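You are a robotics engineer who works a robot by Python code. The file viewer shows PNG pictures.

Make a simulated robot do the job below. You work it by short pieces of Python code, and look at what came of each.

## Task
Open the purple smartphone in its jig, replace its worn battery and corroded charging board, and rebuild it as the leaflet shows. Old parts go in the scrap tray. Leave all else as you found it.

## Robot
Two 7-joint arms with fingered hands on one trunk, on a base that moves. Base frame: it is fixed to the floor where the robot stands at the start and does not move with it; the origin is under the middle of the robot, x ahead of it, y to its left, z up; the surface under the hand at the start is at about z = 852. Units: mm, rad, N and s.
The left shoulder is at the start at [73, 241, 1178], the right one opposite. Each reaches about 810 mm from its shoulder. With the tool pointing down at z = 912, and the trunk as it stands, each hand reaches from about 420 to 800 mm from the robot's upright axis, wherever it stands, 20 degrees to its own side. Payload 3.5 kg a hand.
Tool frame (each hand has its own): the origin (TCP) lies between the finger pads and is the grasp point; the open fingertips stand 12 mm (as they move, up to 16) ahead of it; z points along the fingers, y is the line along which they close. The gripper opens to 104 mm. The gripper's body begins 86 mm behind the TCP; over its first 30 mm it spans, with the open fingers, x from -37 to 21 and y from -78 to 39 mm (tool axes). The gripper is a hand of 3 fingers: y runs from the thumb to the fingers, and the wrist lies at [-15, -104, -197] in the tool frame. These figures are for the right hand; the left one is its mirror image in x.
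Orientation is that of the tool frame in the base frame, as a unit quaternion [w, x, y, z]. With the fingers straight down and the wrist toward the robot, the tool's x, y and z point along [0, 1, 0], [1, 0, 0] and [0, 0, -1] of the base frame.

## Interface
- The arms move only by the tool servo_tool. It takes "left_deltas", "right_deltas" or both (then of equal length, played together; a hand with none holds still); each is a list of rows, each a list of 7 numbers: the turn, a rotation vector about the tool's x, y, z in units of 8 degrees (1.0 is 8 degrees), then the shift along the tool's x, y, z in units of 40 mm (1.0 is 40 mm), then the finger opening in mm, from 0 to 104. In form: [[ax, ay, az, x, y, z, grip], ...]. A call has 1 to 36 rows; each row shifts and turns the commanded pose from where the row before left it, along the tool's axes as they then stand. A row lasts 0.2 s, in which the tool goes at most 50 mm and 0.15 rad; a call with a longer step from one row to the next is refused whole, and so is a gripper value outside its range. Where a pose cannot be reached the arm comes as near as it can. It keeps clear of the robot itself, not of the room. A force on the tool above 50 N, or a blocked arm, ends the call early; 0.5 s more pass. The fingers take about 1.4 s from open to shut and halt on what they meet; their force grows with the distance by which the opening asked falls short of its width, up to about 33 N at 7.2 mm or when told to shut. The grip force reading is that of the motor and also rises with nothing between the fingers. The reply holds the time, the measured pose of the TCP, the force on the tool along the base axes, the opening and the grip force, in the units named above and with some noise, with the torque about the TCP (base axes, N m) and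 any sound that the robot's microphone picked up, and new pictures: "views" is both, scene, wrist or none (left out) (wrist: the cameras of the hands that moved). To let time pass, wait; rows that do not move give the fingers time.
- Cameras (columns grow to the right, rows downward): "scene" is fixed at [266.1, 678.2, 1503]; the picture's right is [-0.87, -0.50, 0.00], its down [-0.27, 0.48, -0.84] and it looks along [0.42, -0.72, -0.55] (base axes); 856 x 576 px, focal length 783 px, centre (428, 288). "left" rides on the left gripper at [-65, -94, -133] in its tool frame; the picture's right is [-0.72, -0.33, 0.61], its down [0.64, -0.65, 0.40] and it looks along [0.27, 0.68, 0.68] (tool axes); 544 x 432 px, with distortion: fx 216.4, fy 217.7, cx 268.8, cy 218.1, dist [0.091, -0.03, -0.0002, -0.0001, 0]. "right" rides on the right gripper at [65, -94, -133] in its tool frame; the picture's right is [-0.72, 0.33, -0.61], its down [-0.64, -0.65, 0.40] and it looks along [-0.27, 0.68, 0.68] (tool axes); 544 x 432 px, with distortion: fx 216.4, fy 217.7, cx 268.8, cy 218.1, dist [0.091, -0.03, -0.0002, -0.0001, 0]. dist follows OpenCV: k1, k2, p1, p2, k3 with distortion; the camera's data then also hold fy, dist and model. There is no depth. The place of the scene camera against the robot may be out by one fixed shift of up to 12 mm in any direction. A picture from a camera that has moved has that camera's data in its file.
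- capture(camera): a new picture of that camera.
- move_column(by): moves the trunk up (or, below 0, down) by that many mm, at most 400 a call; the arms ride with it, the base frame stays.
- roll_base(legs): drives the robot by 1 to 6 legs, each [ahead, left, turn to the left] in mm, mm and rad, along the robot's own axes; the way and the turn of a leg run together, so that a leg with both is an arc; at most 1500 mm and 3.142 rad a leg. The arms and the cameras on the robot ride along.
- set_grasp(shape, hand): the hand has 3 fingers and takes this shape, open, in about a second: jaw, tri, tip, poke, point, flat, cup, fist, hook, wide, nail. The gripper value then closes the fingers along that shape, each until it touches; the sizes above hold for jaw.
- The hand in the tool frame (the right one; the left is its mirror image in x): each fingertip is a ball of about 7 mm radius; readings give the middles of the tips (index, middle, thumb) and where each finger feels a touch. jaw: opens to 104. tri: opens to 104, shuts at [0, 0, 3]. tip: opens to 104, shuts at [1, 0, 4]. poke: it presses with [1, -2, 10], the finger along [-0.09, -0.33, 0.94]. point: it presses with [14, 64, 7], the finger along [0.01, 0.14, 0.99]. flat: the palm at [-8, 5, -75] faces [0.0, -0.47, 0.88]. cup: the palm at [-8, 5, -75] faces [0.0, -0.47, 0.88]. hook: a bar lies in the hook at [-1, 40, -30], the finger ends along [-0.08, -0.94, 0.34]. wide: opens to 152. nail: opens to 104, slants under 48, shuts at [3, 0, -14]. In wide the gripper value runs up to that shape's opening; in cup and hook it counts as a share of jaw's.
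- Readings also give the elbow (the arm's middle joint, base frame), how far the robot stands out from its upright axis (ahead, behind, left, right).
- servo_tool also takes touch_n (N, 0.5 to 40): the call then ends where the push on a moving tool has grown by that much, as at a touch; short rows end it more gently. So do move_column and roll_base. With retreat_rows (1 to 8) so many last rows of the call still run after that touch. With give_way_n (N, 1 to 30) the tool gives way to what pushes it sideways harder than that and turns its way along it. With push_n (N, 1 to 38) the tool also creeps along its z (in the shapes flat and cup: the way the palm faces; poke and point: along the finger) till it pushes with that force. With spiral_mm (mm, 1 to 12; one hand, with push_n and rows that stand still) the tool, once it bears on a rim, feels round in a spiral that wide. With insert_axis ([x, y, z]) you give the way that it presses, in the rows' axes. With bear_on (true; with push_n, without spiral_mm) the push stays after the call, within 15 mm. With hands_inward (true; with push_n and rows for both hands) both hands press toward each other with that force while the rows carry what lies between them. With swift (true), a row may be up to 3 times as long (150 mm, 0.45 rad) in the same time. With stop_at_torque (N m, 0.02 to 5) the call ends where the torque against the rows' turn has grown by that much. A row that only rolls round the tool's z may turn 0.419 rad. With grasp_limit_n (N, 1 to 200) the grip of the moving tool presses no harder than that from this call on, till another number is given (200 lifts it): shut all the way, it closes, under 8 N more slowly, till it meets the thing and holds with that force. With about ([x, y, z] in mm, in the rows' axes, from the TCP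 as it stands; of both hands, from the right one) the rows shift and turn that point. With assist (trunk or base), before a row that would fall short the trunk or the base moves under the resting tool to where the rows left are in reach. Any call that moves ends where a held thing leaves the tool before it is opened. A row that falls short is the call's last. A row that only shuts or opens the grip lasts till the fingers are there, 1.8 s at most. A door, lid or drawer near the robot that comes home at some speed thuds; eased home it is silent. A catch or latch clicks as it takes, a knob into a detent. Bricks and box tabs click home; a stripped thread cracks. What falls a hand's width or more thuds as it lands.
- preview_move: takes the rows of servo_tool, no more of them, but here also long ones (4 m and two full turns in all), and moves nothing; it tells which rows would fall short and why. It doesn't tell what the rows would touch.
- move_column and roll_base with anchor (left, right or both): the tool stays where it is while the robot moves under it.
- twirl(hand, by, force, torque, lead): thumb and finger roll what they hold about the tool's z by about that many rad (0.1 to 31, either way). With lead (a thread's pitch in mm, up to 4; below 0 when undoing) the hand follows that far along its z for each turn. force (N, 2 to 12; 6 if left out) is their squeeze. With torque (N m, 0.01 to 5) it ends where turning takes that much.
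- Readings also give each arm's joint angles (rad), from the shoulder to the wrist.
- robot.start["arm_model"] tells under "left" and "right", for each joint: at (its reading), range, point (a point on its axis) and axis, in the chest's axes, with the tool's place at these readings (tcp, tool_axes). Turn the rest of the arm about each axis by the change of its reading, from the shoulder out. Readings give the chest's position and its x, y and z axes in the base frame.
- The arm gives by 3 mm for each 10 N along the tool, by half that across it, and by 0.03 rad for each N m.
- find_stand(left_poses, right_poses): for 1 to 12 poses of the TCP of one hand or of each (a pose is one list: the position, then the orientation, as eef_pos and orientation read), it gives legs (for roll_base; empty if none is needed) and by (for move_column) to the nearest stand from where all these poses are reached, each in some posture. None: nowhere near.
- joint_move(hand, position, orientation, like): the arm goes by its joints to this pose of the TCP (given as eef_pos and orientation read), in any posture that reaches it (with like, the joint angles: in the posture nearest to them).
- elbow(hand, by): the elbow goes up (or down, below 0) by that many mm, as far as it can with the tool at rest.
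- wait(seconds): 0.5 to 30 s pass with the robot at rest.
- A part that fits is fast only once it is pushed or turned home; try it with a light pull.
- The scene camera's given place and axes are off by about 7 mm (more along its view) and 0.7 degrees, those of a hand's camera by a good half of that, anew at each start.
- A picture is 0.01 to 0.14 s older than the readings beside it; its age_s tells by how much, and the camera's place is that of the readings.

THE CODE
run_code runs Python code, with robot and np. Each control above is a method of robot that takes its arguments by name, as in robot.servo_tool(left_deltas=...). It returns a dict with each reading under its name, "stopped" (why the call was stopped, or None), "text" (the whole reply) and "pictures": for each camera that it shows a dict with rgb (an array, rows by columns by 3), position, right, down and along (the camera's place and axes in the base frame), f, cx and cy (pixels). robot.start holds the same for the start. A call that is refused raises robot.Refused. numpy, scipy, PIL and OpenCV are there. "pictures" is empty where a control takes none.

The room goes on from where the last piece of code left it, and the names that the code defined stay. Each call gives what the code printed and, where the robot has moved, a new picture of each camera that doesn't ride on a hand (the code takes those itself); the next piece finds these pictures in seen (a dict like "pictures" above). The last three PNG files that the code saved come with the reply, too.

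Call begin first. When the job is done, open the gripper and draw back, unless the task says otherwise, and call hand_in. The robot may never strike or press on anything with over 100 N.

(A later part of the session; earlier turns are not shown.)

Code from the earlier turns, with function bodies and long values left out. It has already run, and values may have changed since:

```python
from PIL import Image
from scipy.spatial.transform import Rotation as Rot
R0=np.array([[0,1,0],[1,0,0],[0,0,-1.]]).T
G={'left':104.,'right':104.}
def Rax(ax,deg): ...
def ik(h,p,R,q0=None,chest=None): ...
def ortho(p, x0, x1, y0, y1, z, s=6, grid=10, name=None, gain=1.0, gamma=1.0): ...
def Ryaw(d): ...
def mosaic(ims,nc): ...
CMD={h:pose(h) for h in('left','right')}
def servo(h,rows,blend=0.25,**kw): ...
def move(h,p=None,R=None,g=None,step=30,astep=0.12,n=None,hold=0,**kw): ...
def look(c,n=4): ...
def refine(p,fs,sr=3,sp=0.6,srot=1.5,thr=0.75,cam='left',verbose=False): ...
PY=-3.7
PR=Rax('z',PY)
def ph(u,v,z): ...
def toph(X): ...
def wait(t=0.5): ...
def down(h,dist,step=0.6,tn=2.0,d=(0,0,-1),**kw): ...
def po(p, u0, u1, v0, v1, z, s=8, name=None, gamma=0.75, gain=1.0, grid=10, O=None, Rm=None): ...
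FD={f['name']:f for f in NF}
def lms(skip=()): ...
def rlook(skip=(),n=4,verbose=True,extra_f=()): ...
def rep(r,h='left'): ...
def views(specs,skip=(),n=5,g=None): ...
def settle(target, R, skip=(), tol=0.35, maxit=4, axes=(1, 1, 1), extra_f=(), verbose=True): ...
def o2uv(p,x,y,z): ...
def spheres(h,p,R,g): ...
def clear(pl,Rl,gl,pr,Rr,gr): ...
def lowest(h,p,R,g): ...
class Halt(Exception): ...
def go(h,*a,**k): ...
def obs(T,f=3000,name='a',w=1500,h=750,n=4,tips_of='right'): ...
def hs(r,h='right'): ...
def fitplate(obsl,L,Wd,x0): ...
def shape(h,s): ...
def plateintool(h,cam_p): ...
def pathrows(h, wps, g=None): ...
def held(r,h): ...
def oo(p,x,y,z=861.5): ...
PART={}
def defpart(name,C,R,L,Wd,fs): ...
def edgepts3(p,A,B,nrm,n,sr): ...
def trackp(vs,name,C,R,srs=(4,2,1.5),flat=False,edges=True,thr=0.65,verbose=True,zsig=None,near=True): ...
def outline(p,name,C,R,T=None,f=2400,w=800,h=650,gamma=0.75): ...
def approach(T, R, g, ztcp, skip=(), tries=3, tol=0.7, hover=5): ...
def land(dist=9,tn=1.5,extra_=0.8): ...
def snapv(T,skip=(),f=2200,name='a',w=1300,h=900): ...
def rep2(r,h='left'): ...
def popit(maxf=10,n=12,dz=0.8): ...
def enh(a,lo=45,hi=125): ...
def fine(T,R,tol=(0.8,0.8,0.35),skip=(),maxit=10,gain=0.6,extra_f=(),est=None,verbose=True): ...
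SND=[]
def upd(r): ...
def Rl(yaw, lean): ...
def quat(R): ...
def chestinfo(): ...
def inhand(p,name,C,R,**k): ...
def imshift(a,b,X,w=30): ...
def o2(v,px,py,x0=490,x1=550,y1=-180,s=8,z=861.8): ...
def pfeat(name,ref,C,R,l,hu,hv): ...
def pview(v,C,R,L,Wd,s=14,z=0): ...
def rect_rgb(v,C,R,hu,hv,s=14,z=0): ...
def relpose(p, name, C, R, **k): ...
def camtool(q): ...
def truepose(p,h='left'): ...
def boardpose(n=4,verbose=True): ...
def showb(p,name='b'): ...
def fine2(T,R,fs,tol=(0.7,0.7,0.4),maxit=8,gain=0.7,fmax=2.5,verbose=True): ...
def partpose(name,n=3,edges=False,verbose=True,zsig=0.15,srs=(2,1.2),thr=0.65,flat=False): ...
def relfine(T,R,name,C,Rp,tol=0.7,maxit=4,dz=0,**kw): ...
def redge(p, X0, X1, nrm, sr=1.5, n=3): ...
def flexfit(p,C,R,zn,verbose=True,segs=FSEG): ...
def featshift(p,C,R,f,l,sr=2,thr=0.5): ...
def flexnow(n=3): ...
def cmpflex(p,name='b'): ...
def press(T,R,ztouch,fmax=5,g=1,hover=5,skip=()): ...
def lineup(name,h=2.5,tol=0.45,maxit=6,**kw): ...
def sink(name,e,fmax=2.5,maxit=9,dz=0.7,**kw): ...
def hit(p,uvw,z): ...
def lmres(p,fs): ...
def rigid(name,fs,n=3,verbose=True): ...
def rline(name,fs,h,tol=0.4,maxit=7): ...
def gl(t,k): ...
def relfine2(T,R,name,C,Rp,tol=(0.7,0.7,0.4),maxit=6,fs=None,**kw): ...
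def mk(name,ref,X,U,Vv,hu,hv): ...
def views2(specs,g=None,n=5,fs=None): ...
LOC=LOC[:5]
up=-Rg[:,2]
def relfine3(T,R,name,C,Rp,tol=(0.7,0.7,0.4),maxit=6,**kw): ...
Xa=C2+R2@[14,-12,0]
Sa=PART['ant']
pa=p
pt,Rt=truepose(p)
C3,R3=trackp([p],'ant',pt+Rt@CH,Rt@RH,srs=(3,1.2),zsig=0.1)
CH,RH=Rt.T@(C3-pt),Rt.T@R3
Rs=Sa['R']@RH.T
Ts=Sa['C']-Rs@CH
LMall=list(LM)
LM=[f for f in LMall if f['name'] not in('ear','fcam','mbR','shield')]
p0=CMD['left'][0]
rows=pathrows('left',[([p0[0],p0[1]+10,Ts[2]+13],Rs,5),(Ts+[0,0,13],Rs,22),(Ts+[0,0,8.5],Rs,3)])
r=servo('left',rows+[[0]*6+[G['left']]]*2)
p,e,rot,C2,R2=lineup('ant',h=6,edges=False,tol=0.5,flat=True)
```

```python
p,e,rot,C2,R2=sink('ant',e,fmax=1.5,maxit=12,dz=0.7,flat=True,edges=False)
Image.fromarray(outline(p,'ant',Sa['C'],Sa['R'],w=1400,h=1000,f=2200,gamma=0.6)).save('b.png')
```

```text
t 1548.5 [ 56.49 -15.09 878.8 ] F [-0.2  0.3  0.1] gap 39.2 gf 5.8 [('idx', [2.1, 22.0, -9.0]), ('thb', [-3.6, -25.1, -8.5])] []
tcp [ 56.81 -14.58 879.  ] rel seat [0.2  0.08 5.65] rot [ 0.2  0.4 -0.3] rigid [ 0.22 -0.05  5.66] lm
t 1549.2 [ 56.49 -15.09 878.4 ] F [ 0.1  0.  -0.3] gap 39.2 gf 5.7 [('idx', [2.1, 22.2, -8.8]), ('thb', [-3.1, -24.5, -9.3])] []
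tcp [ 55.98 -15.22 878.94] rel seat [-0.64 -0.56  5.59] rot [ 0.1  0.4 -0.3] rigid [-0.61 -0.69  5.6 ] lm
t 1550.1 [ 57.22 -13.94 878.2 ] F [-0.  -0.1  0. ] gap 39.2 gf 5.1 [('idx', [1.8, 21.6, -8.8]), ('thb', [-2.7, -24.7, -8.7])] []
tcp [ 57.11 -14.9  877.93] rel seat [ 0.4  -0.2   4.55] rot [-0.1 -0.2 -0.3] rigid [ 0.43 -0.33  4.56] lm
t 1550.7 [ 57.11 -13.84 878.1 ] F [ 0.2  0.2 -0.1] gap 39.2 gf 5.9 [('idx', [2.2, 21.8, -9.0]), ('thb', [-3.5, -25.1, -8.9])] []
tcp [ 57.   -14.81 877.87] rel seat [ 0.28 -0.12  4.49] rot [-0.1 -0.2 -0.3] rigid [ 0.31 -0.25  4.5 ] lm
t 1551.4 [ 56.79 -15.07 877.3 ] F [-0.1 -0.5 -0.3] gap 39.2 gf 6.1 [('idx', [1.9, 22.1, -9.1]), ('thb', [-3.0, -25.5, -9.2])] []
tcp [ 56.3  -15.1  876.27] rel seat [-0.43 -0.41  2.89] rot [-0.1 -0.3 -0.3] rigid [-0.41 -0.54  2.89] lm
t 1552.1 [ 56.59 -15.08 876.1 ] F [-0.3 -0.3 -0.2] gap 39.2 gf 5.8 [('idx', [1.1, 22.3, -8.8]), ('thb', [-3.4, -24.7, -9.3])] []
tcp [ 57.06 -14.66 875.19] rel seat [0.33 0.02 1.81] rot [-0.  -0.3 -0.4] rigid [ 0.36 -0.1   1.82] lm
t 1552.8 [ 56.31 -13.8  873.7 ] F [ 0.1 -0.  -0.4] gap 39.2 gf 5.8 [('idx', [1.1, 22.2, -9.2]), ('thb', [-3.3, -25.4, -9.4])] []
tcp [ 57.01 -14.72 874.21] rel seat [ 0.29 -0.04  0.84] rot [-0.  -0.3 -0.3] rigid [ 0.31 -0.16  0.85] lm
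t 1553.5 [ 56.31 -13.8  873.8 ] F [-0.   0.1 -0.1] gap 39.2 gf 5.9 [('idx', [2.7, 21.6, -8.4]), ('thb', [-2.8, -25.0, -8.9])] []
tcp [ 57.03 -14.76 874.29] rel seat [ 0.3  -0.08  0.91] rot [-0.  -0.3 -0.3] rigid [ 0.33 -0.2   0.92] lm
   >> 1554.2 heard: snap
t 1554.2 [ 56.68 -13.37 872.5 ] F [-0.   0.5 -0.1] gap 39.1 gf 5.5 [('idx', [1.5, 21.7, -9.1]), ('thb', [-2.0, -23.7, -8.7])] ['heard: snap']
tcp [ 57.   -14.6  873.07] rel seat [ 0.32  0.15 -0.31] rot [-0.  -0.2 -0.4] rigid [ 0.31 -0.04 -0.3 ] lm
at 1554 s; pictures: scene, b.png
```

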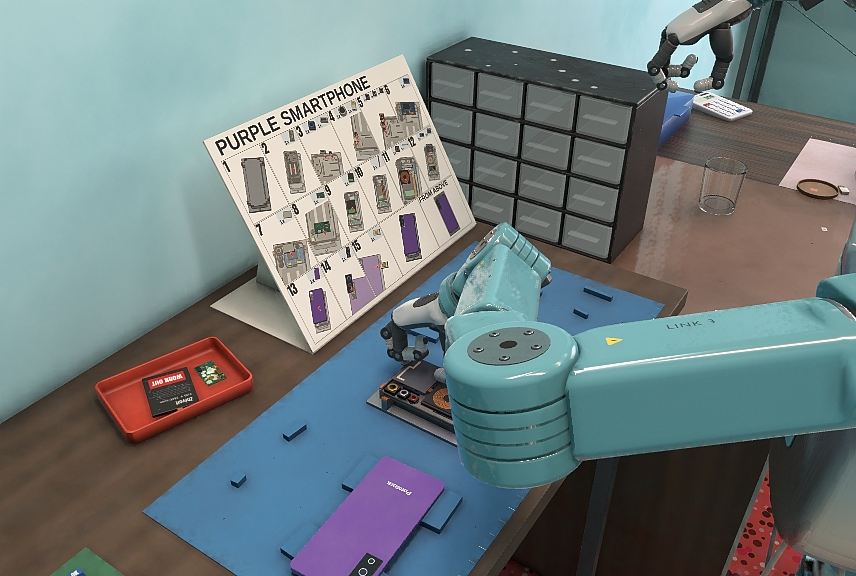

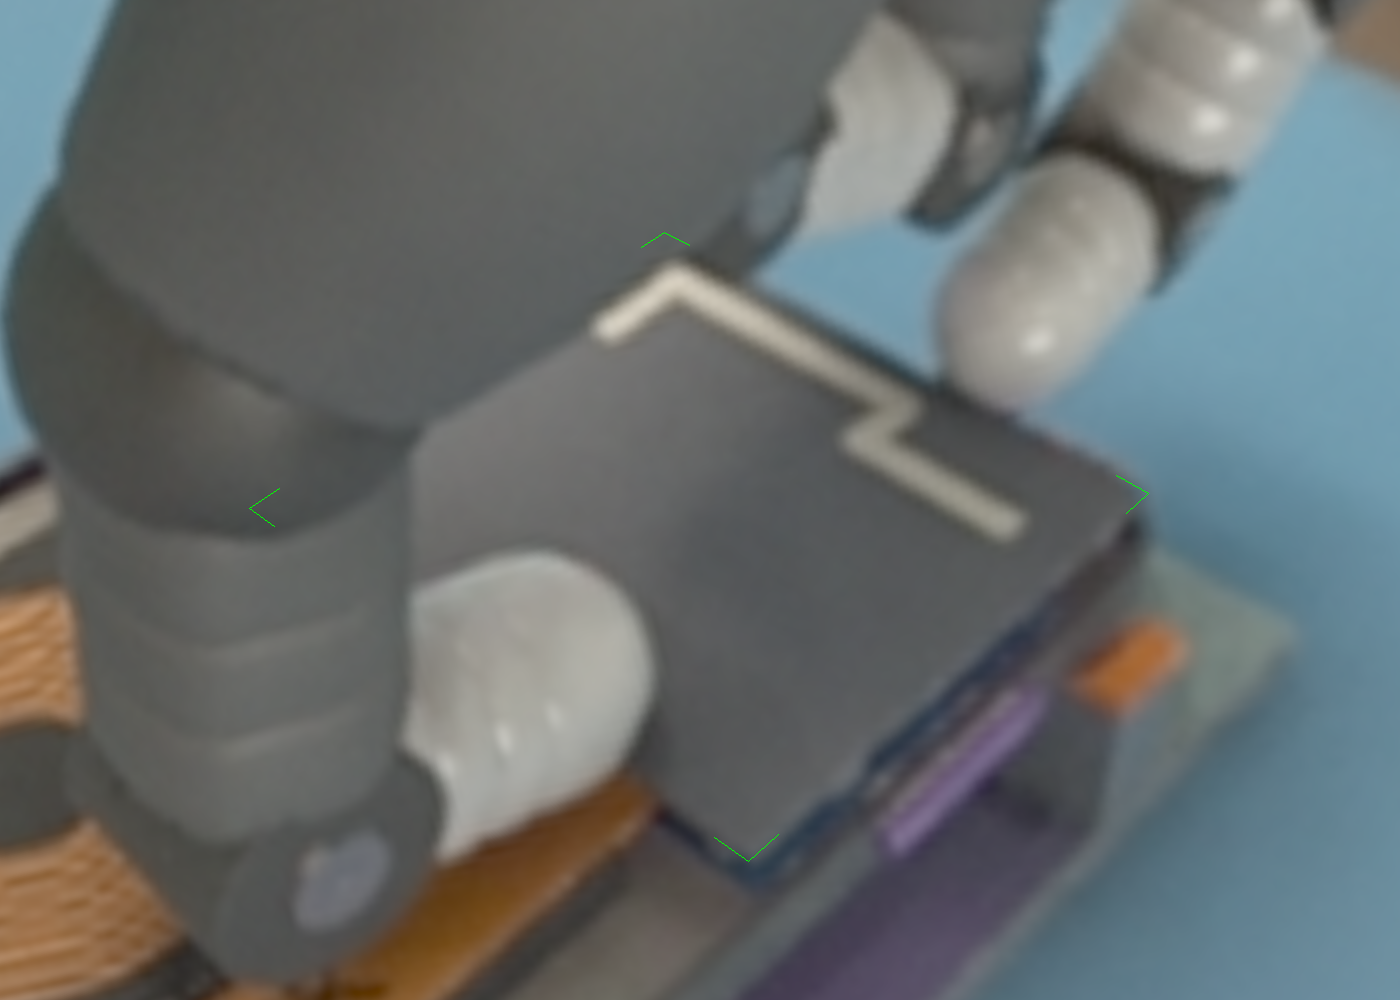

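```python
r=move('left',g=45,hold=2,blend=0); rep2(r)
r=move('left',CMD['left'][0]+[0,0,2],step=0.7,hold=2,blend=0,touch_n=2.0); rep2(r)
if not r['stopped']:
    r=move('left',CMD['left'][0]+[0,0,4],step=1.0,hold=2,blend=0,touch_n=2.0); rep2(r)
if not r['stopped']:
    r=move('left',CMD['left'][0]+[0,0,30],step=8,hold=1); rep2(r)
    Cm=ph(10,0,881)
    vs=views2([(Cm,-10,0,0,935),(Cm,-60,0,0,935),(Cm,30,0,0,935)],fs=lms(('flex','coil','nbat')))
    print(['d' in v for v in vs])
    for nm in('ant','spk','coil','flex','nbat'): trackp(vs,nm,PART[nm]['C'],PART[nm]['R'],srs=(1.5,1.2),flat=True,edges=False,zsig=5)
    Image.fromarray(mosaic([po(v,-95,95,-50,50,882.4,s=6) for v in vs],3)).save('b.png'); print(SND[-3:])
```

```text
>> 1555.5 heard: pop
t 1555.5 [ 57.52 -14.02 873.9 ] F [1.3 0.1 0.4] gap 45.2 gf 0.1 [('thb', [-0.7, -28.1, -8.6])] ['heard: pop']
t 1556.9 [ 56.34 -14.29 874.7 ] F [ 0.2 -0.1 -0.1] gap 45.0 gf 0.0 [] []
t 1558.3 [ 56.82 -13.96 879.3 ] F [ 0.5 -0.5  0.1] gap 44.2 gf 0.0 [] []
t 1559.5 [ 56.47 -13.28 909.6 ] F [-0.8  0.3  0.4] gap 44.2 gf 0.0 [] []
[True, True, True]
ant C [633.49  51.36 882.35] rel seat [-1.5   1.08 -0.12] rot [0.   0.   1.89] nf 6 [0.98 0.98 0.99 0.98 0.98 0.98] ne 0 med 0.14
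spk C [515.13  58.57 882.27] rel seat [ 0.03  0.04 -0.06] rot [-0.    0.   -0.03] nf 3 [0.98 0.98 0.98] ne 0 med 0.37
coil C [584.81  70.05 881.09] rel seat [ 0.12 -0.01 -0.11] rot [ 0.   -0.    0.01] nf 3 [0.98 0.98 0.98] ne 0 med 0.2
flex C [565.81  43.08 880.61] rel seat [-0.05 -0.08 -0.09] rot [ 0.   -0.    0.29] nf 6 [0.95 0.94 0.97 0.94 0.97 0.94] ne 0 med 0.33
nbat C [571.76  64.79 879.93] rel seat [-0.19 -0.15 -0.17] rot [ 0.  -0.  -0.1] nf 9 [0.99 0.99 0.91 0.99 0.99 0.92 0.98 0.98 0.9 ] ne 0 med 0.2
[(1467.6, 'heard: snap'), (1554.2, 'heard: snap'), (1555.5, 'heard: pop')]
at 1569 s; pictures: scene, b.png
```

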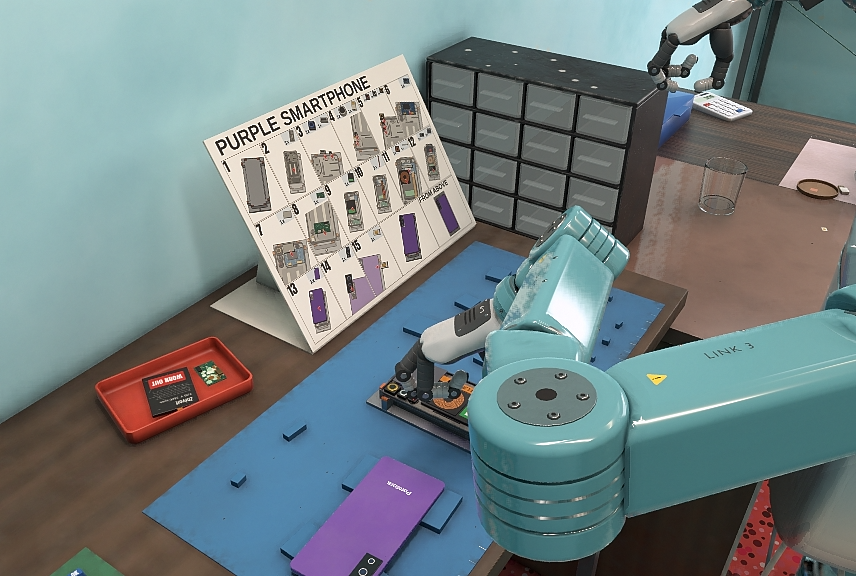

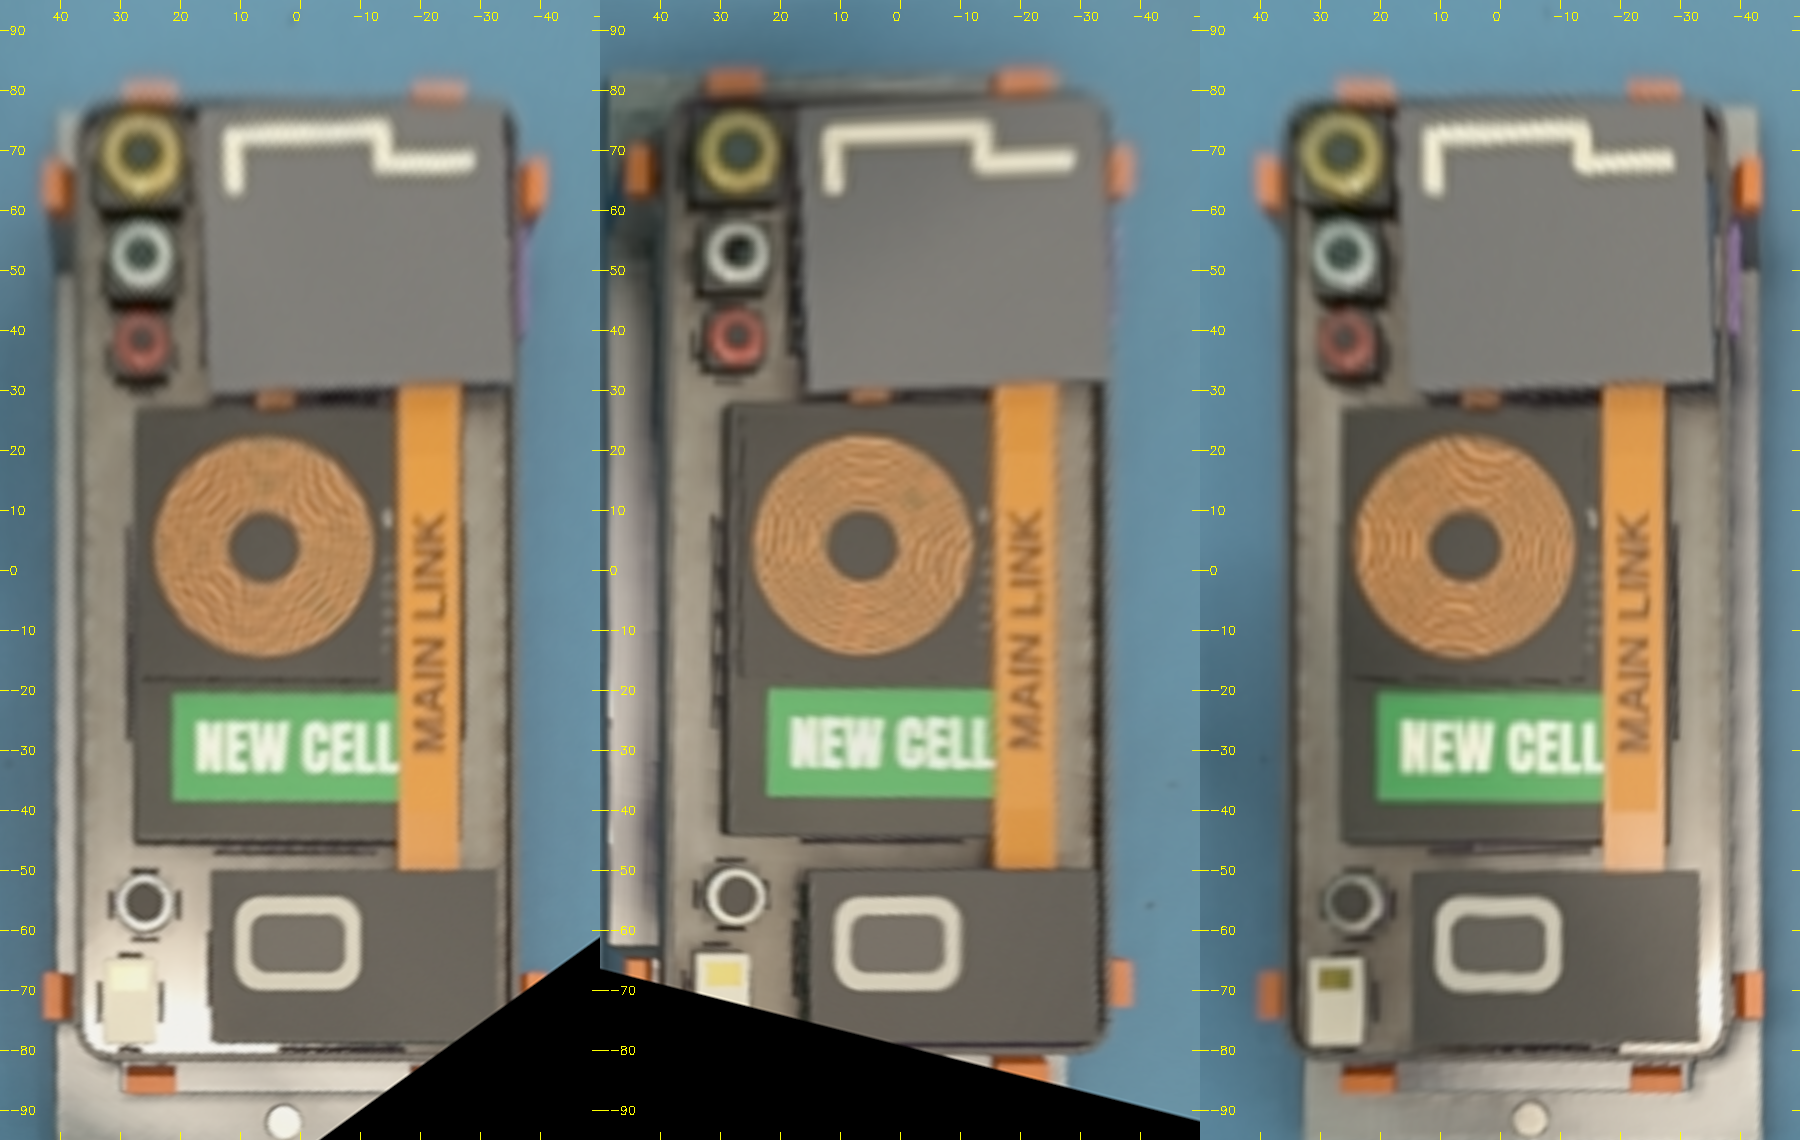

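```python
Ca,Ra=trackp(vs,'ant',Sa['C'],Sa['R'],srs=(2.5,1.2),flat=True,edges=False,zsig=0.02)
Rg=Ryaw(PY+1.9); T=Ca-Rg@np.array([-1,0,0]); T[2]=882.47-6.8
go('left',T+[0,0,30],Rg,g=20,step=20,hold=2); go('left',T+[0,0,5],step=6,hold=2)
p=fine2(T+[0,0,5],Rg,lms(),tol=(1.2,1.2,1.2),maxit=3)
n0=len(SND)
r=down('left',8,step=0.6,tn=1.0,blend=0); rep2(r)
def antpose(n=3):
    global Ca,Ra
    p=rlook(n=n,verbose=False); Ca,Ra=trackp([p],'ant',Ca,Ra,srs=(2.5,1.2),flat=True,edges=True,near=True,verbose=False)
    e=PR.T@(Ca-Sa['C']); y=Rot.from_matrix(Sa['R'].T@Ra).as_euler('xyz',degrees=True)[2]
    print('   tcp',toph(truepose(p)[0]),'ant',e[:2],round(y,2),'lm' if 'd' in p else '--'); return p,e,y
p,e,y=antpose()
Image.fromarray(outline(p,'ant',Sa['C'],Sa['R'],w=1400,h=1000,f=2200,gamma=0.6)).save('b.png')
```

```text
ant C [633.39  51.35 882.47] rel seat [-1.59  1.07 -0.  ] rot [-0.    0.    1.98] nf 6 [0.98 0.98 0.99 0.98 0.98 0.99] ne 0 med 0.18
  e(tool) [ 1.02 -0.1  -0.35] lm [ 0.01 -0.11 -0.16]
STOPPED: stopped in row 13 (left hand): the force on the tool changed by as much as was asked; the commanded pose now lies on the row's line, as far along as the tool got
t 1576.0 [ 54.14  -8.12 874.1 ] F [ 0.4 -0.1  1.3] gap 20.0 gf 0.1 [('idx', [-5.4, 12.9, -6.9])] []
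   tcp [ 54.69  -8.31 874.89] ant [-1.23  0.94] 1.77 lm
at 1576 s; pictures: scene, b.png
```

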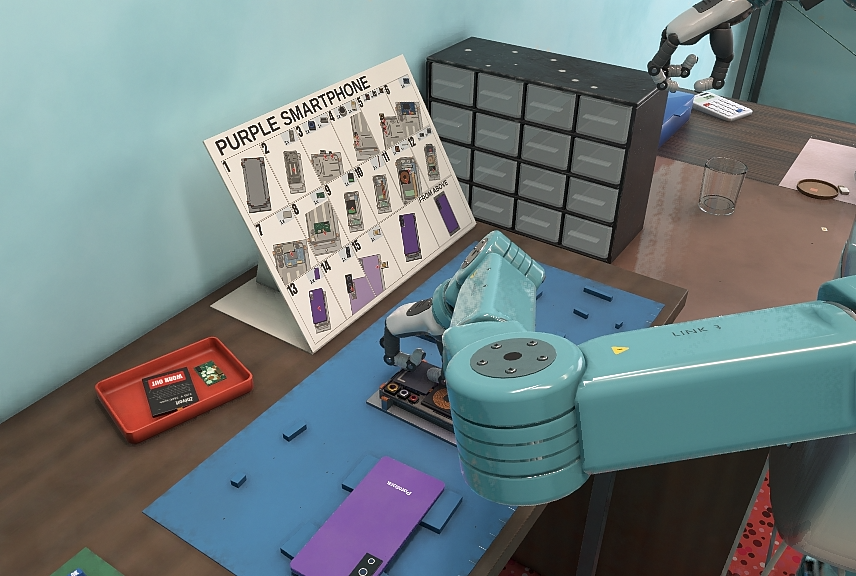

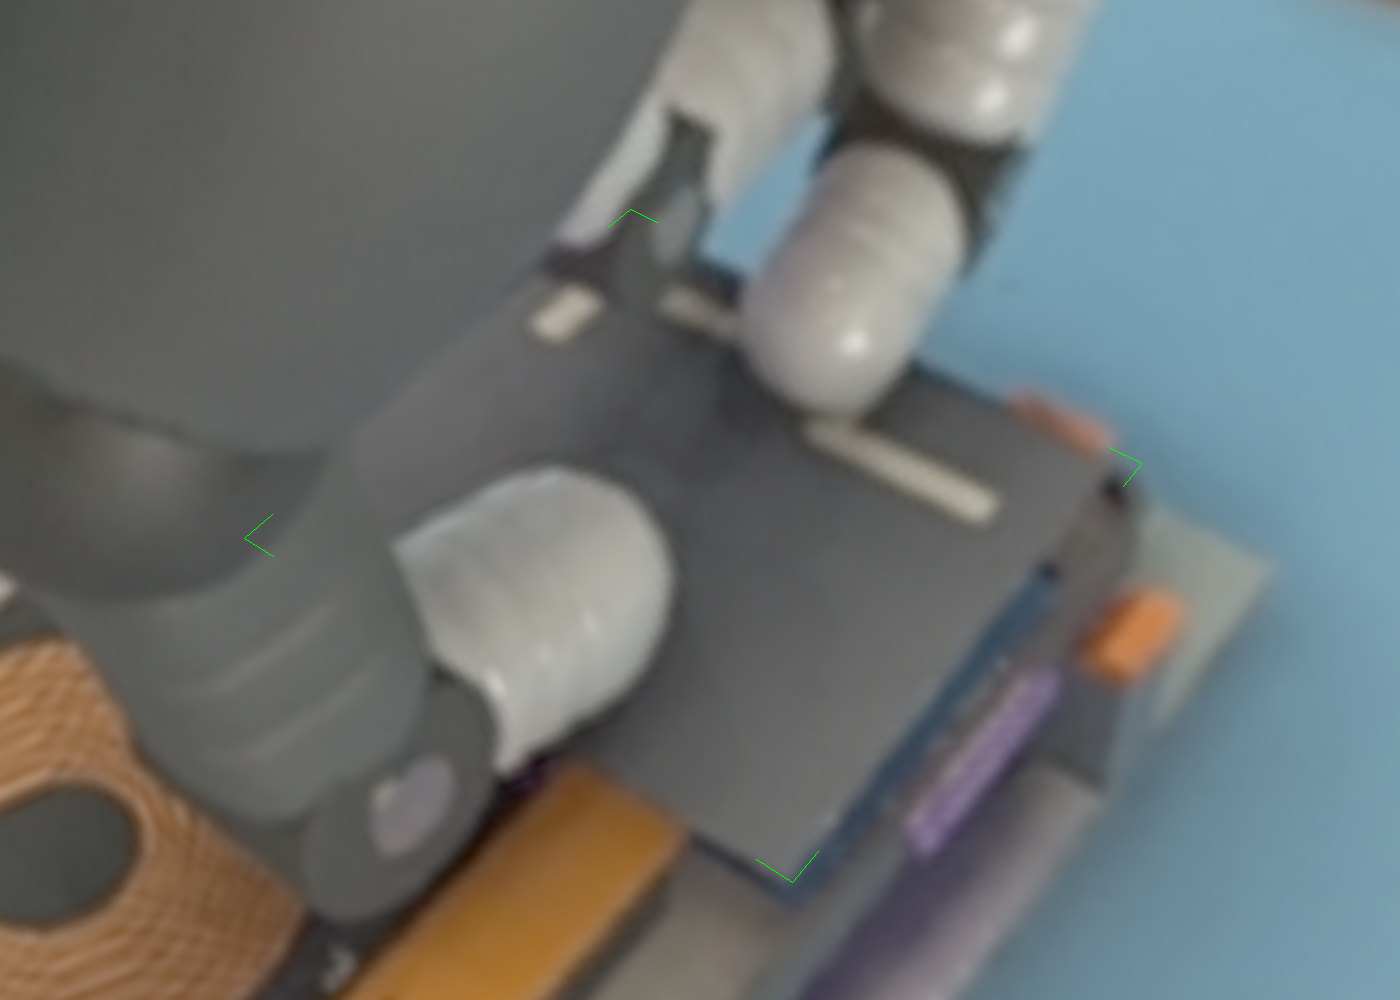

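```python
Rn=CMD['left'][1]@Rax('x',-2.0)
print('thumb dz',(Rn@[0,-14,-7]-CMD['left'][1]@[0,-14,-7])[2])
if (Rn@[0,-14,-7]-CMD['left'][1]@[0,-14,-7])[2]>0: Rn=CMD['left'][1]@Rax('x',2.0)
r=move('left',CMD['left'][0]+[0,0,-0.2],Rn,hold=2,blend=0); rep2(r); p,e,y=antpose()
for k in range(5):
    if len(SND)>n0: break
    fz=r['left_mean force'][2]
    d=PR@(-e*[0.6,0.6,0])+[0,0,np.clip((fz-2.2)*0.3,-0.5,0.5)]
    r=move('left',CMD['left'][0]+d,Rax('z',-np.clip(y*0.8,-1.5,1.5))@CMD['left'][1],hold=2,blend=0); rep2(r); p,e,y=antpose()
Image.fromarray(outline(p,'ant',Sa['C'],Sa['R'],w=1400,h=1000,f=2200,gamma=0.6)).save('b.png')
```

```text
thumb dz -0.4925279704317349
t 1576.8 [ 54.24  -8.22 874.1 ] F [0.7 0.5 2.6] gap 19.6 gf 0.0 [('idx', [-5.8, 13.1, -6.6]), ('thb', [-1.7, -17.9, -7.3])] []
   tcp [ 54.75  -8.36 874.69] ant [-1.44  0.77] 1.44 lm
   >> 1577.5 heard: snap
t 1577.5 [ 56.53  -9.47 874.9 ] F [ 0.4 -0.7  2.5] gap 19.8 gf 0.0 [('idx', [-5.9, 12.8, -5.7]), ('thb', [-1.6, -17.9, -7.5])] ['heard: snap']
   tcp [ 56.02  -9.36 874.95] ant [-0.62  0.  ] 2.49 lm
at 1578 s; pictures: scene, b.png
```

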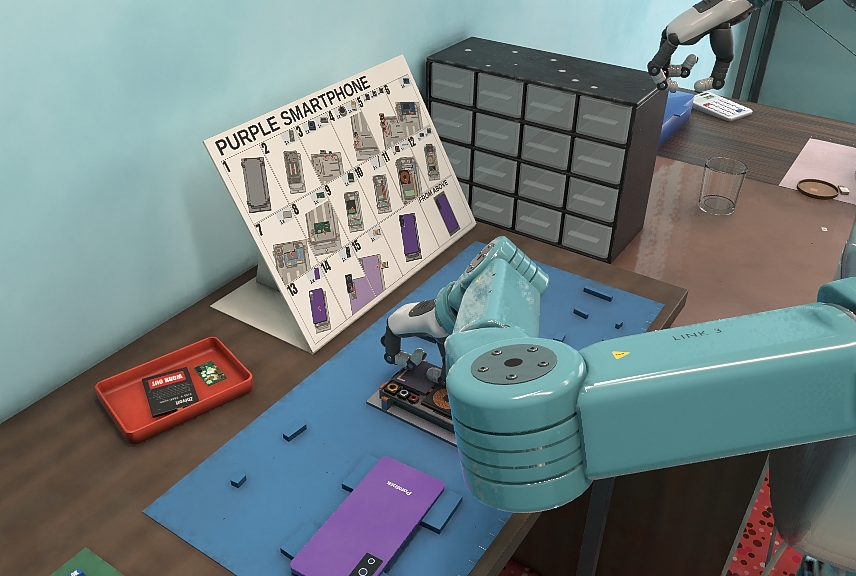

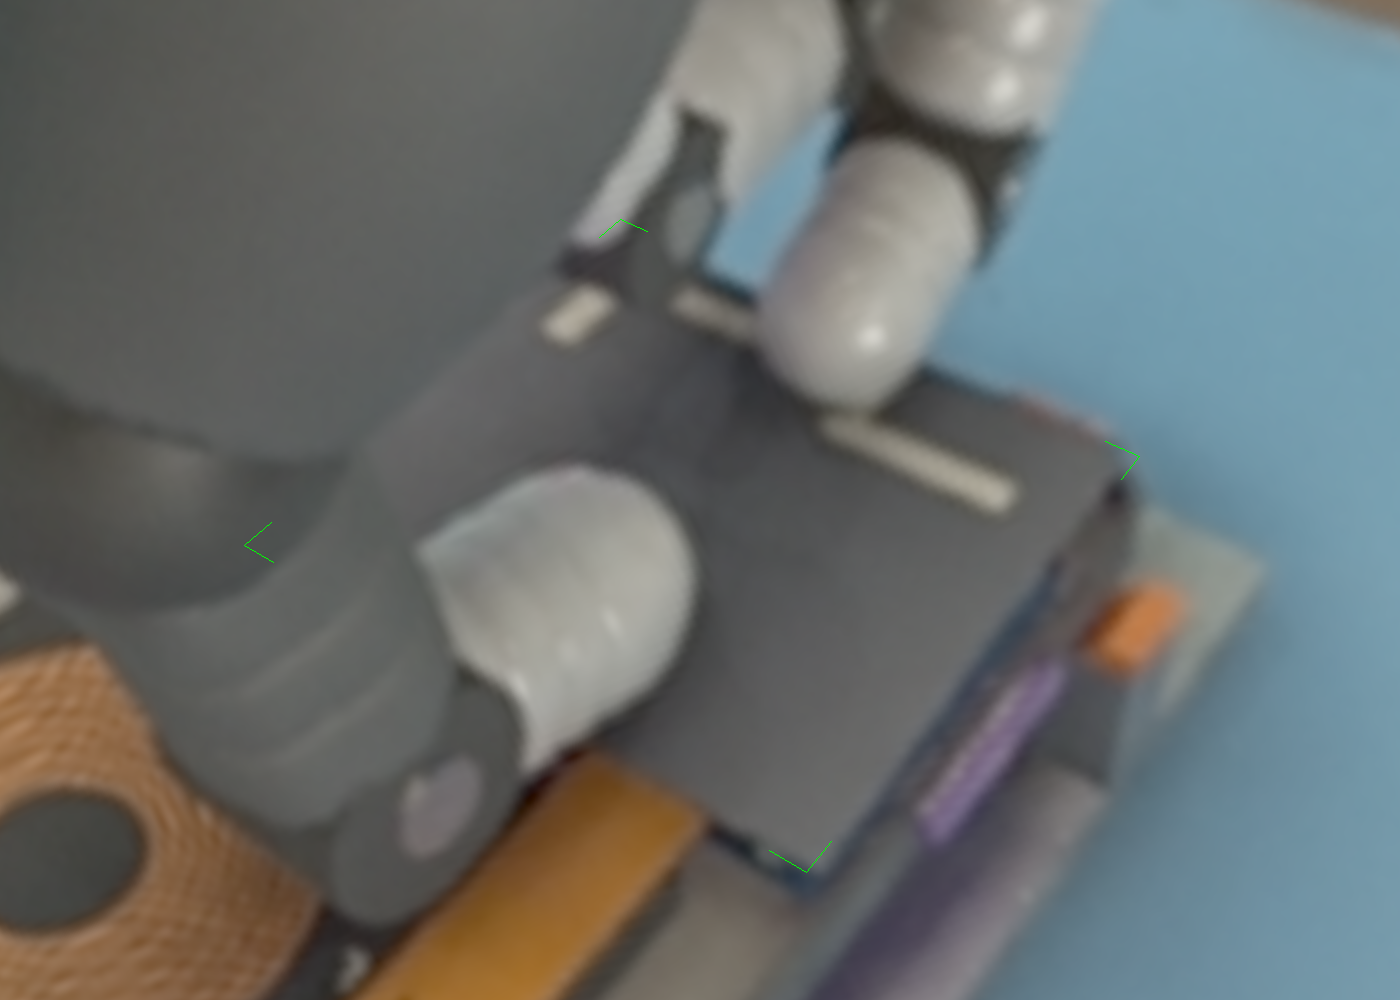

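```python
r=move('left',CMD['left'][0]+[0,0,6],step=3,hold=1,blend=0); rep2(r)
r=move('left',CMD['left'][0]+[0,0,30],step=10,hold=1); rep2(r)
vs=views2([(Cm,30,0,0,935),(Cm,-10,0,0,935),(Cm,-60,0,0,935)],fs=lms(('flex','coil','nbat')))
trackp(vs,'ant',Sa['C'],Sa['R'],srs=(1.5,1.2),edges=True,near=False)
for nm in('ant','spk','coil','flex','nbat'): trackp(vs,nm,PART[nm]['C'],PART[nm]['R'],srs=(1.5,1.2),flat=True,edges=False,zsig=5)
Image.fromarray(mosaic([po(v,-95,95,-50,50,882.4,s=6) for v in vs],3)).save('b.png'); print(SND[-3:])
```

```text
t 1578.4 [ 55.67  -8.53 880.4 ] F [0.1 0.2 1.1] gap 20.4 gf 0.0 [] []
t 1579.4 [ 54.55  -9.8  910.  ] F [ 0.  -0.2 -0.1] gap 20.5 gf 0.1 [] []
ant C [634.81  50.07 882.4 ] rel seat [-0.09 -0.12 -0.07] rot [ 0.6  -0.5   2.29] nf 6 [0.99 0.99 0.98 0.98 0.98 0.98] ne 56 med 0.34
ant C [634.76  50.19 882.62] rel seat [-0.14 -0.    0.15] rot [-0.   -0.    1.82] nf 6 [0.99 0.99 0.98 0.98 0.99 0.98] ne 0 med 0.18
spk C [515.1   58.55 882.3 ] rel seat [ 0.    0.01 -0.03] rot [-0.    0.   -0.02] nf 3 [0.98 0.98 0.98] ne 0 med 0.18
coil C [584.7   70.06 881.34] rel seat [ 0.01 -0.01  0.14] rot [ 0.    0.   -0.01] nf 3 [0.98 0.97 0.98] ne 0 med 0.11
flex C [565.76  43.07 880.69] rel seat [-0.11 -0.09 -0.01] rot [ 0.   -0.    0.27] nf 6 [0.96 0.95 0.95 0.94 0.97 0.93] ne 0 med 0.36
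nbat C [571.73  64.79 880.  ] rel seat [-0.23 -0.15 -0.1 ] rot [ 0.   -0.   -0.05] nf 9 [0.98 0.99 0.9  0.99 0.99 0.91 0.98 0.99 0.92] ne 0 med 0.2
[(1554.2, 'heard: snap'), (1555.5, 'heard: pop'), (1577.5, 'heard: snap')]
at 1587 s; pictures: scene, b.png
```

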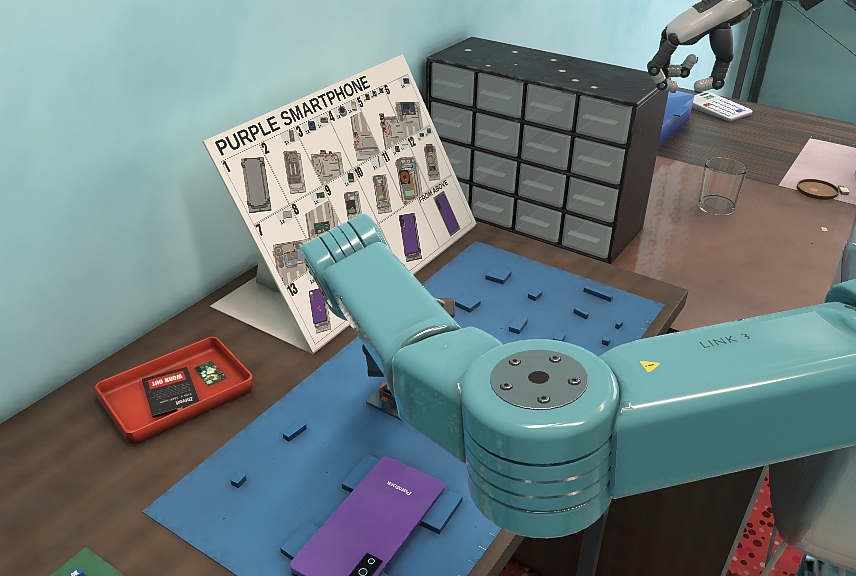

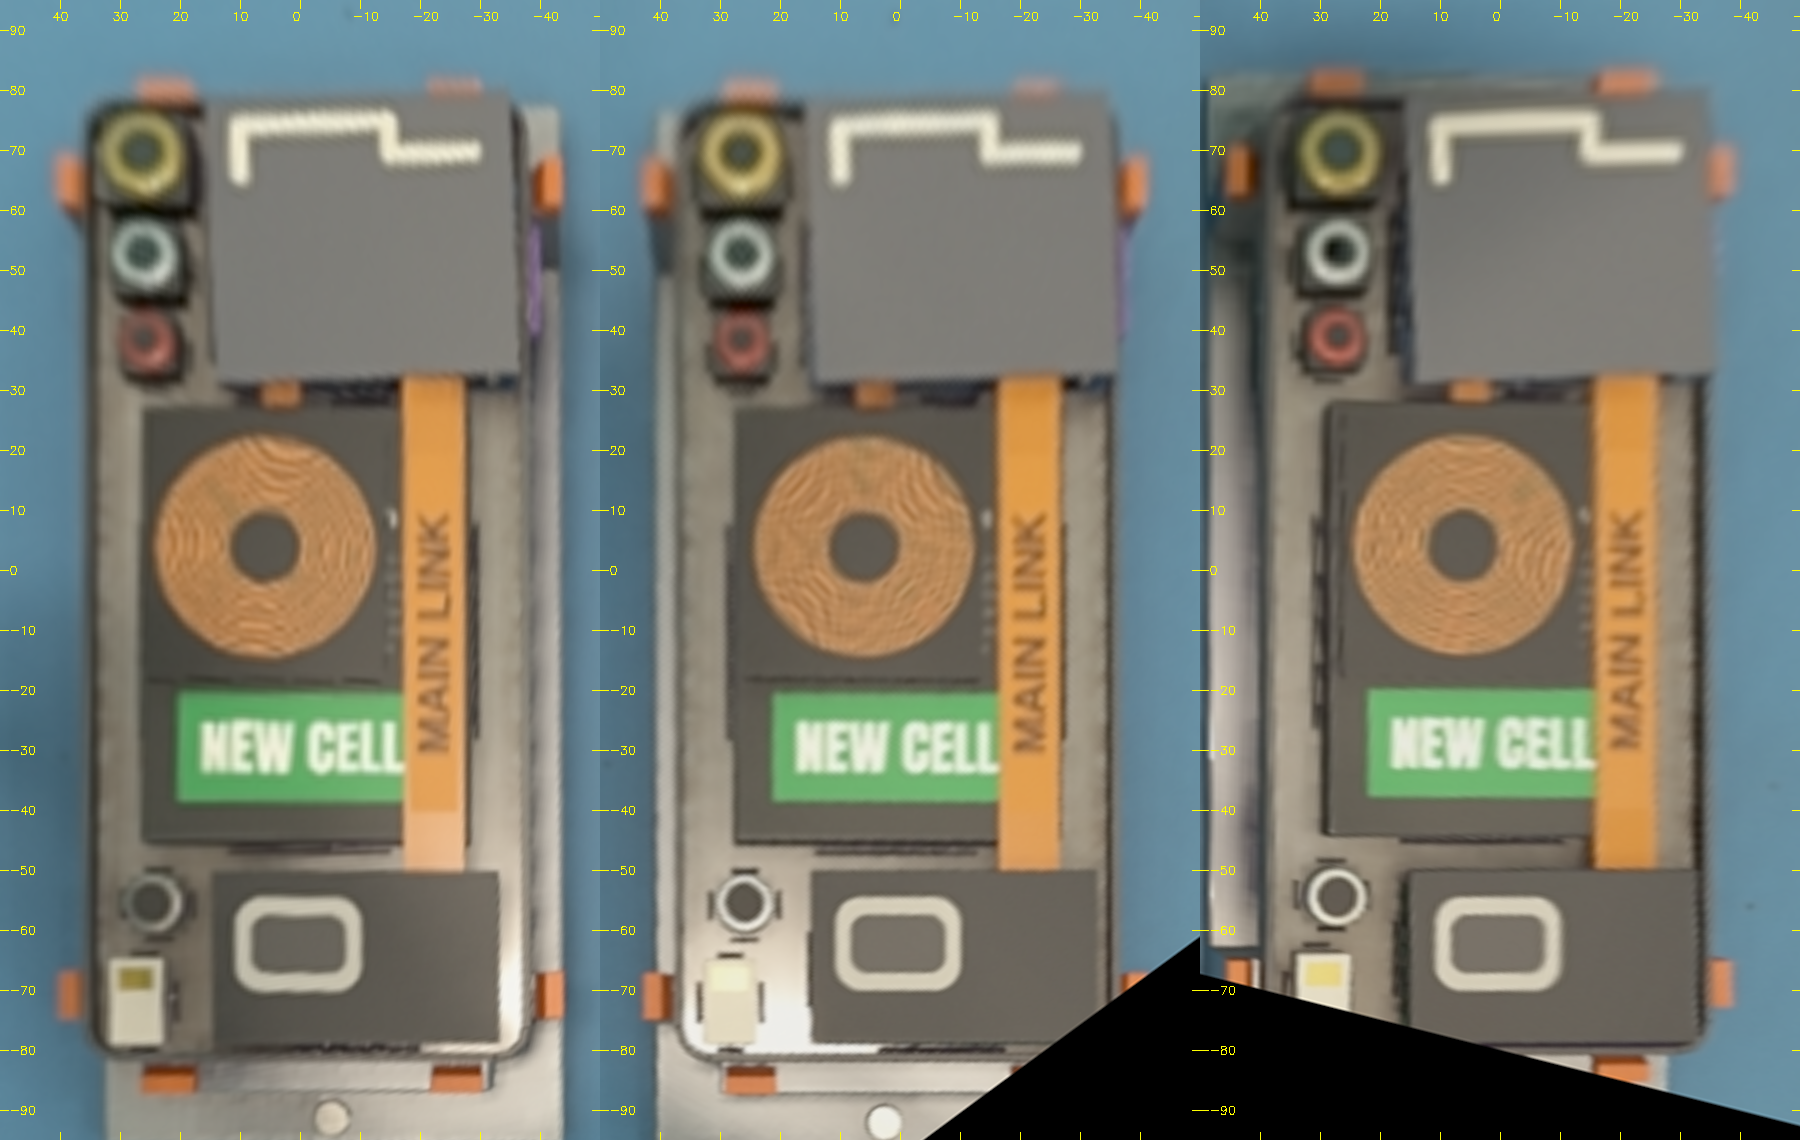

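```python
print(set(l for t,l in SND))
Rg=Ryaw(PY+1.0)@Rax('x',2.0 if (Ryaw(0)@Rax('x',2.0)@[0,-14,-7]-Ryaw(0)@[0,-14,-7])[2]<0 else -2.0)
T=ph(53,-10.45,882.47-7.0)-Rg@np.array([-3.5,-2.5,0])*[1,1,0]
go('left',T+[0,0,40],Ryaw(-25),g=20,step=20); go('left',T+[0,0,20],Rg,step=15,hold=1); go('left',T+[0,0,5],step=6,hold=2)
p=fine2(T+[0,0,5],Rg,lms(),tol=(1.2,1.2,1.2),maxit=3)
n0=len(SND)
r=down('left',8,step=0.6,tn=1.5,blend=0); rep2(r)
pa=rlook(verbose=False)
def edgeyaw(p):
    a=po(p,25,85,-42,-8,882.47,s=10,grid=0,gamma=1.0); return a
Ca,Ra=Sa['C'].copy(),Sa['R']@Rax('z',1.9); p,e,y=antpose(5)
c=ph(55.6,-10.45,0); Rz=Rax('z',-2.0); p0=CMD['left'][0]; pn=c+Rz@(p0-c); pn[2]=p0[2]-(0.3 if r['left_ft_force'][2]<2.5 else 0)
r=move('left',pn,Rz@CMD['left'][1],n=4,hold=2,blend=0); rep2(r); p,e,y=antpose(5)
Image.fromarray(np.hstack([edgeyaw(pa),edgeyaw(p)])).save('b.png')
```

```text
{'heard: pop', 'heard: snap'}
  e(tool) [ 0.07  0.73 -1.67] lm [-0.2   0.08 -0.11]
  e(tool) [-0.37 -0.21  0.37] lm 
STOPPED: stopped in row 13 (left hand): the force on the tool changed by as much as was asked; the commanded pose now lies on the row's line, as far along as the tool got
t 1595.2 [ 55.52  -6.33 873.6 ] F [ 0.2 -0.7  1.2] gap 20.5 gf 0.0 [('thb', [-1.5, -17.9, -6.9])] []
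   tcp [ 55.54  -6.57 874.8 ] ant [ 0.   -0.06] 1.19 lm
t 1596.5 [ 56.52  -6.27 876.2 ] F [0.2 0.2 0.4] gap 21.1 gf 0.1 [] []
   tcp [ 56.16  -6.41 875.63] ant [-0.1  -0.04] 1.75 lm
at 1597 s; pictures: scene, b.png
```

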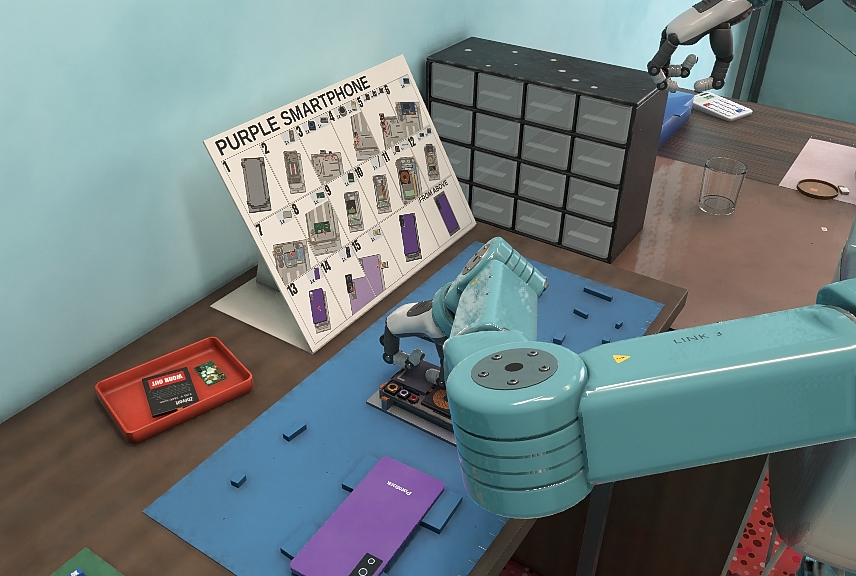

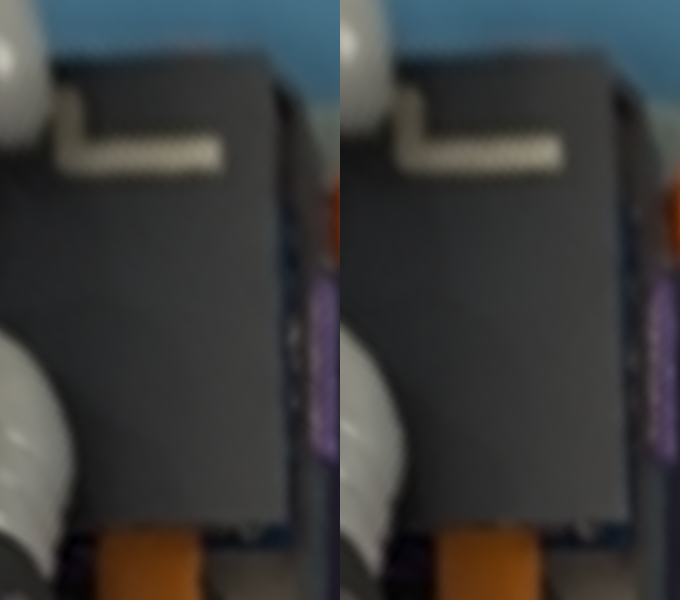

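```python
Rg=Ryaw(PY+1.0)@Rax('x',1.0 if (Ryaw(0)@Rax('x',1.0)@[0,-14,-7]-Ryaw(0)@[0,-14,-7])[2]<0 else -1.0)
r=move('left',CMD['left'][0]+[-1,0,2.5],Rg,n=3,hold=2,blend=0); rep2(r)
r=down('left',5,step=0.6,tn=1.2,blend=0); rep2(r)
z7=[[0,0,0,0,0,0,20.]]
r=servo('left',z7*4,push_n=4); rep2(r); pa=rlook(verbose=False); p,e,y=antpose(5)
if len(SND)==n0:
    r=servo('left',[[0,0,0.7/8,0,0,0,20.]]*4+z7*2,push_n=4); rep2(r); p,e,y=antpose(5)
    print('tool yaw',np.degrees(Rot.from_matrix(truepose(p)[1]@truepose(pa)[1].T).as_rotvec()))
Image.fromarray(np.hstack([edgeyaw(pa),edgeyaw(p)])).save('b.png')
```

```text
t 1597.7 [ 54.46  -8.4  875.6 ] F [ 0.1  0.2 -0.1] gap 21.3 gf 0.1 [] []
STOPPED: stopped in row 7 (left hand): the force on the tool changed by as much as was asked; the commanded pose now lies on the row's line, as far along as the tool got
t 1599.7 [ 57.23  -6.32 875.2 ] F [-0.6  1.   2.2] gap 20.1 gf 0.0 [('idx', [-6.6, 12.8, -6.4]), ('thb', [-2.8, -16.9, -6.2])] []
t 1600.8 [ 57.33  -6.41 875.1 ] F [-0.4  0.3  3.6] gap 20.0 gf 0.3 [('idx', [-5.8, 12.9, -6.8]), ('thb', [-1.8, -19.1, -7.1])] []
   tcp [ 56.14  -7.04 875.01] ant [ 0.01 -0.1 ] 2.05 lm
t 1602.2 [ 57.45  -6.71 875.  ] F [0.1 0.9 4.5] gap 20.4 gf 0.1 [('idx', [-5.4, 13.0, -6.8]), ('thb', [-1.1, -18.7, -7.6])] []
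   tcp [ 56.22  -7.34 874.8 ] ant [-0.13  0.01] 1.7 lm
tool yaw [-0.01 -0.16 -2.65]
at 1602 s; pictures: scene, b.png
```

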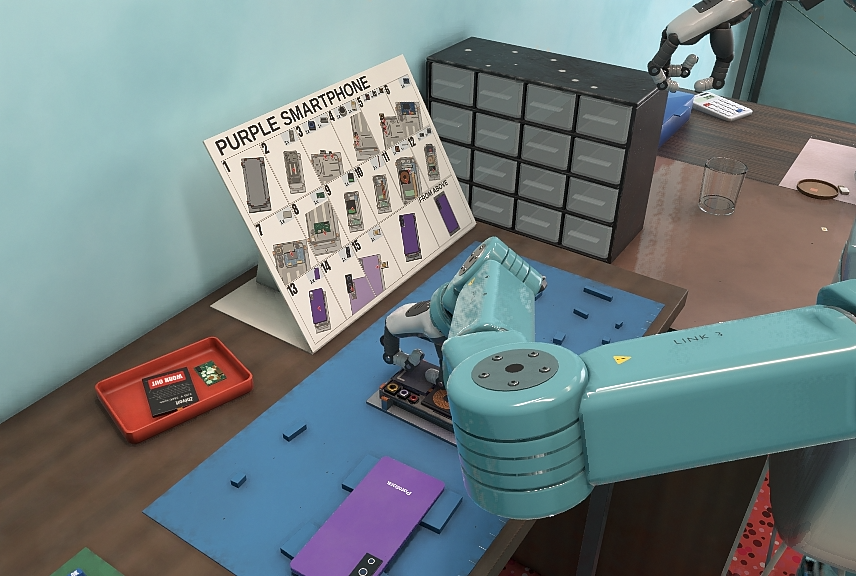

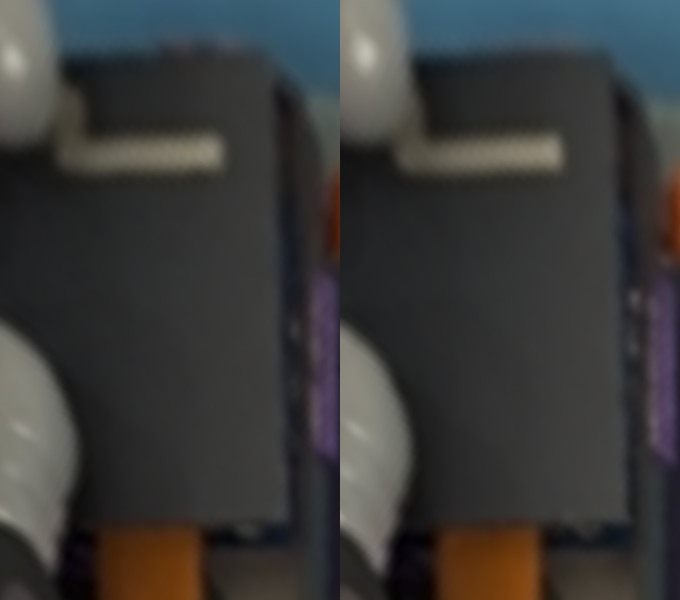

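```python
r=move('left',CMD['left'][0]+[0,0,6],step=3,hold=1,blend=0); rep2(r)
r=move('left',CMD['left'][0]+[0,0,35],step=10,hold=1); rep2(r)
print(list(FD.keys()))
# keep a reference of the closed-up inside and add the antenna mark as a landmark
vin=views2([(Cm,0,0,0,935)],fs=lms())
trackp(vin,'ant',Sa['C'],Sa['R'],srs=(1.5,1.2),flat=True,edges=False)
Cb=np.array([570,256,866.3])
vb=views2([(Cb,0,0,0,960),(Cb,-50,0,0,960),(Cb,45,0,0,960)],fs=lms())
print(['d' in v for v in vb])
ims=[ortho(v,510,630,155,360,866.3,s=4.5,gamma=0.75) for v in vb]
Image.fromarray(mosaic(ims,2)).save('b.png'); print(SND[-2:])
```

```text
t 1603.0 [ 56.64  -8.16 878.3 ] F [ 0.3  0.4 -0.8] gap 19.3 gf 0.0 [] []
t 1604.1 [ 56.31  -7.68 913.6 ] F [-1.  -0.1  0.1] gap 19.3 gf 0.0 [] []
['ringY', 'ringW', 'ringR', 'motor', 'mic', 'antL', 'antR', 'coil', 'worn', 'flex', 'spk', 'clipFL', 'clipFR', 'clipLF', 'clipRF', 'clipLN', 'ear', 'fcam', 'mbL', 'mbR', 'shield', 'brk', 'oldA', 'oldB', 'usb', 'flexN', 'tab', 'flexF', 'batT', 'mbC', 'zh', 'mah', 'ml1', 'ml2', 'plugF', 'plugB', 'worn2', 'usb2', 'ob1', 'ob2', 'bayA', 'bayB', 'rib1', 'rib2', 'clipNR', 'clipNL', 'clipRN', 'micT', 'nb1', 'nb2', 'nbL', 'nbZ']
ant C [634.84  50.13 882.47] rel seat [-0.07 -0.06 -0.  ] rot [0.   0.   1.95] nf 2 [0.98 0.98] ne 0 med 0.04
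[False, True, False]
[(1555.5, 'heard: pop'), (1577.5, 'heard: snap')]
at 1617 s; pictures: scene, b.png
```

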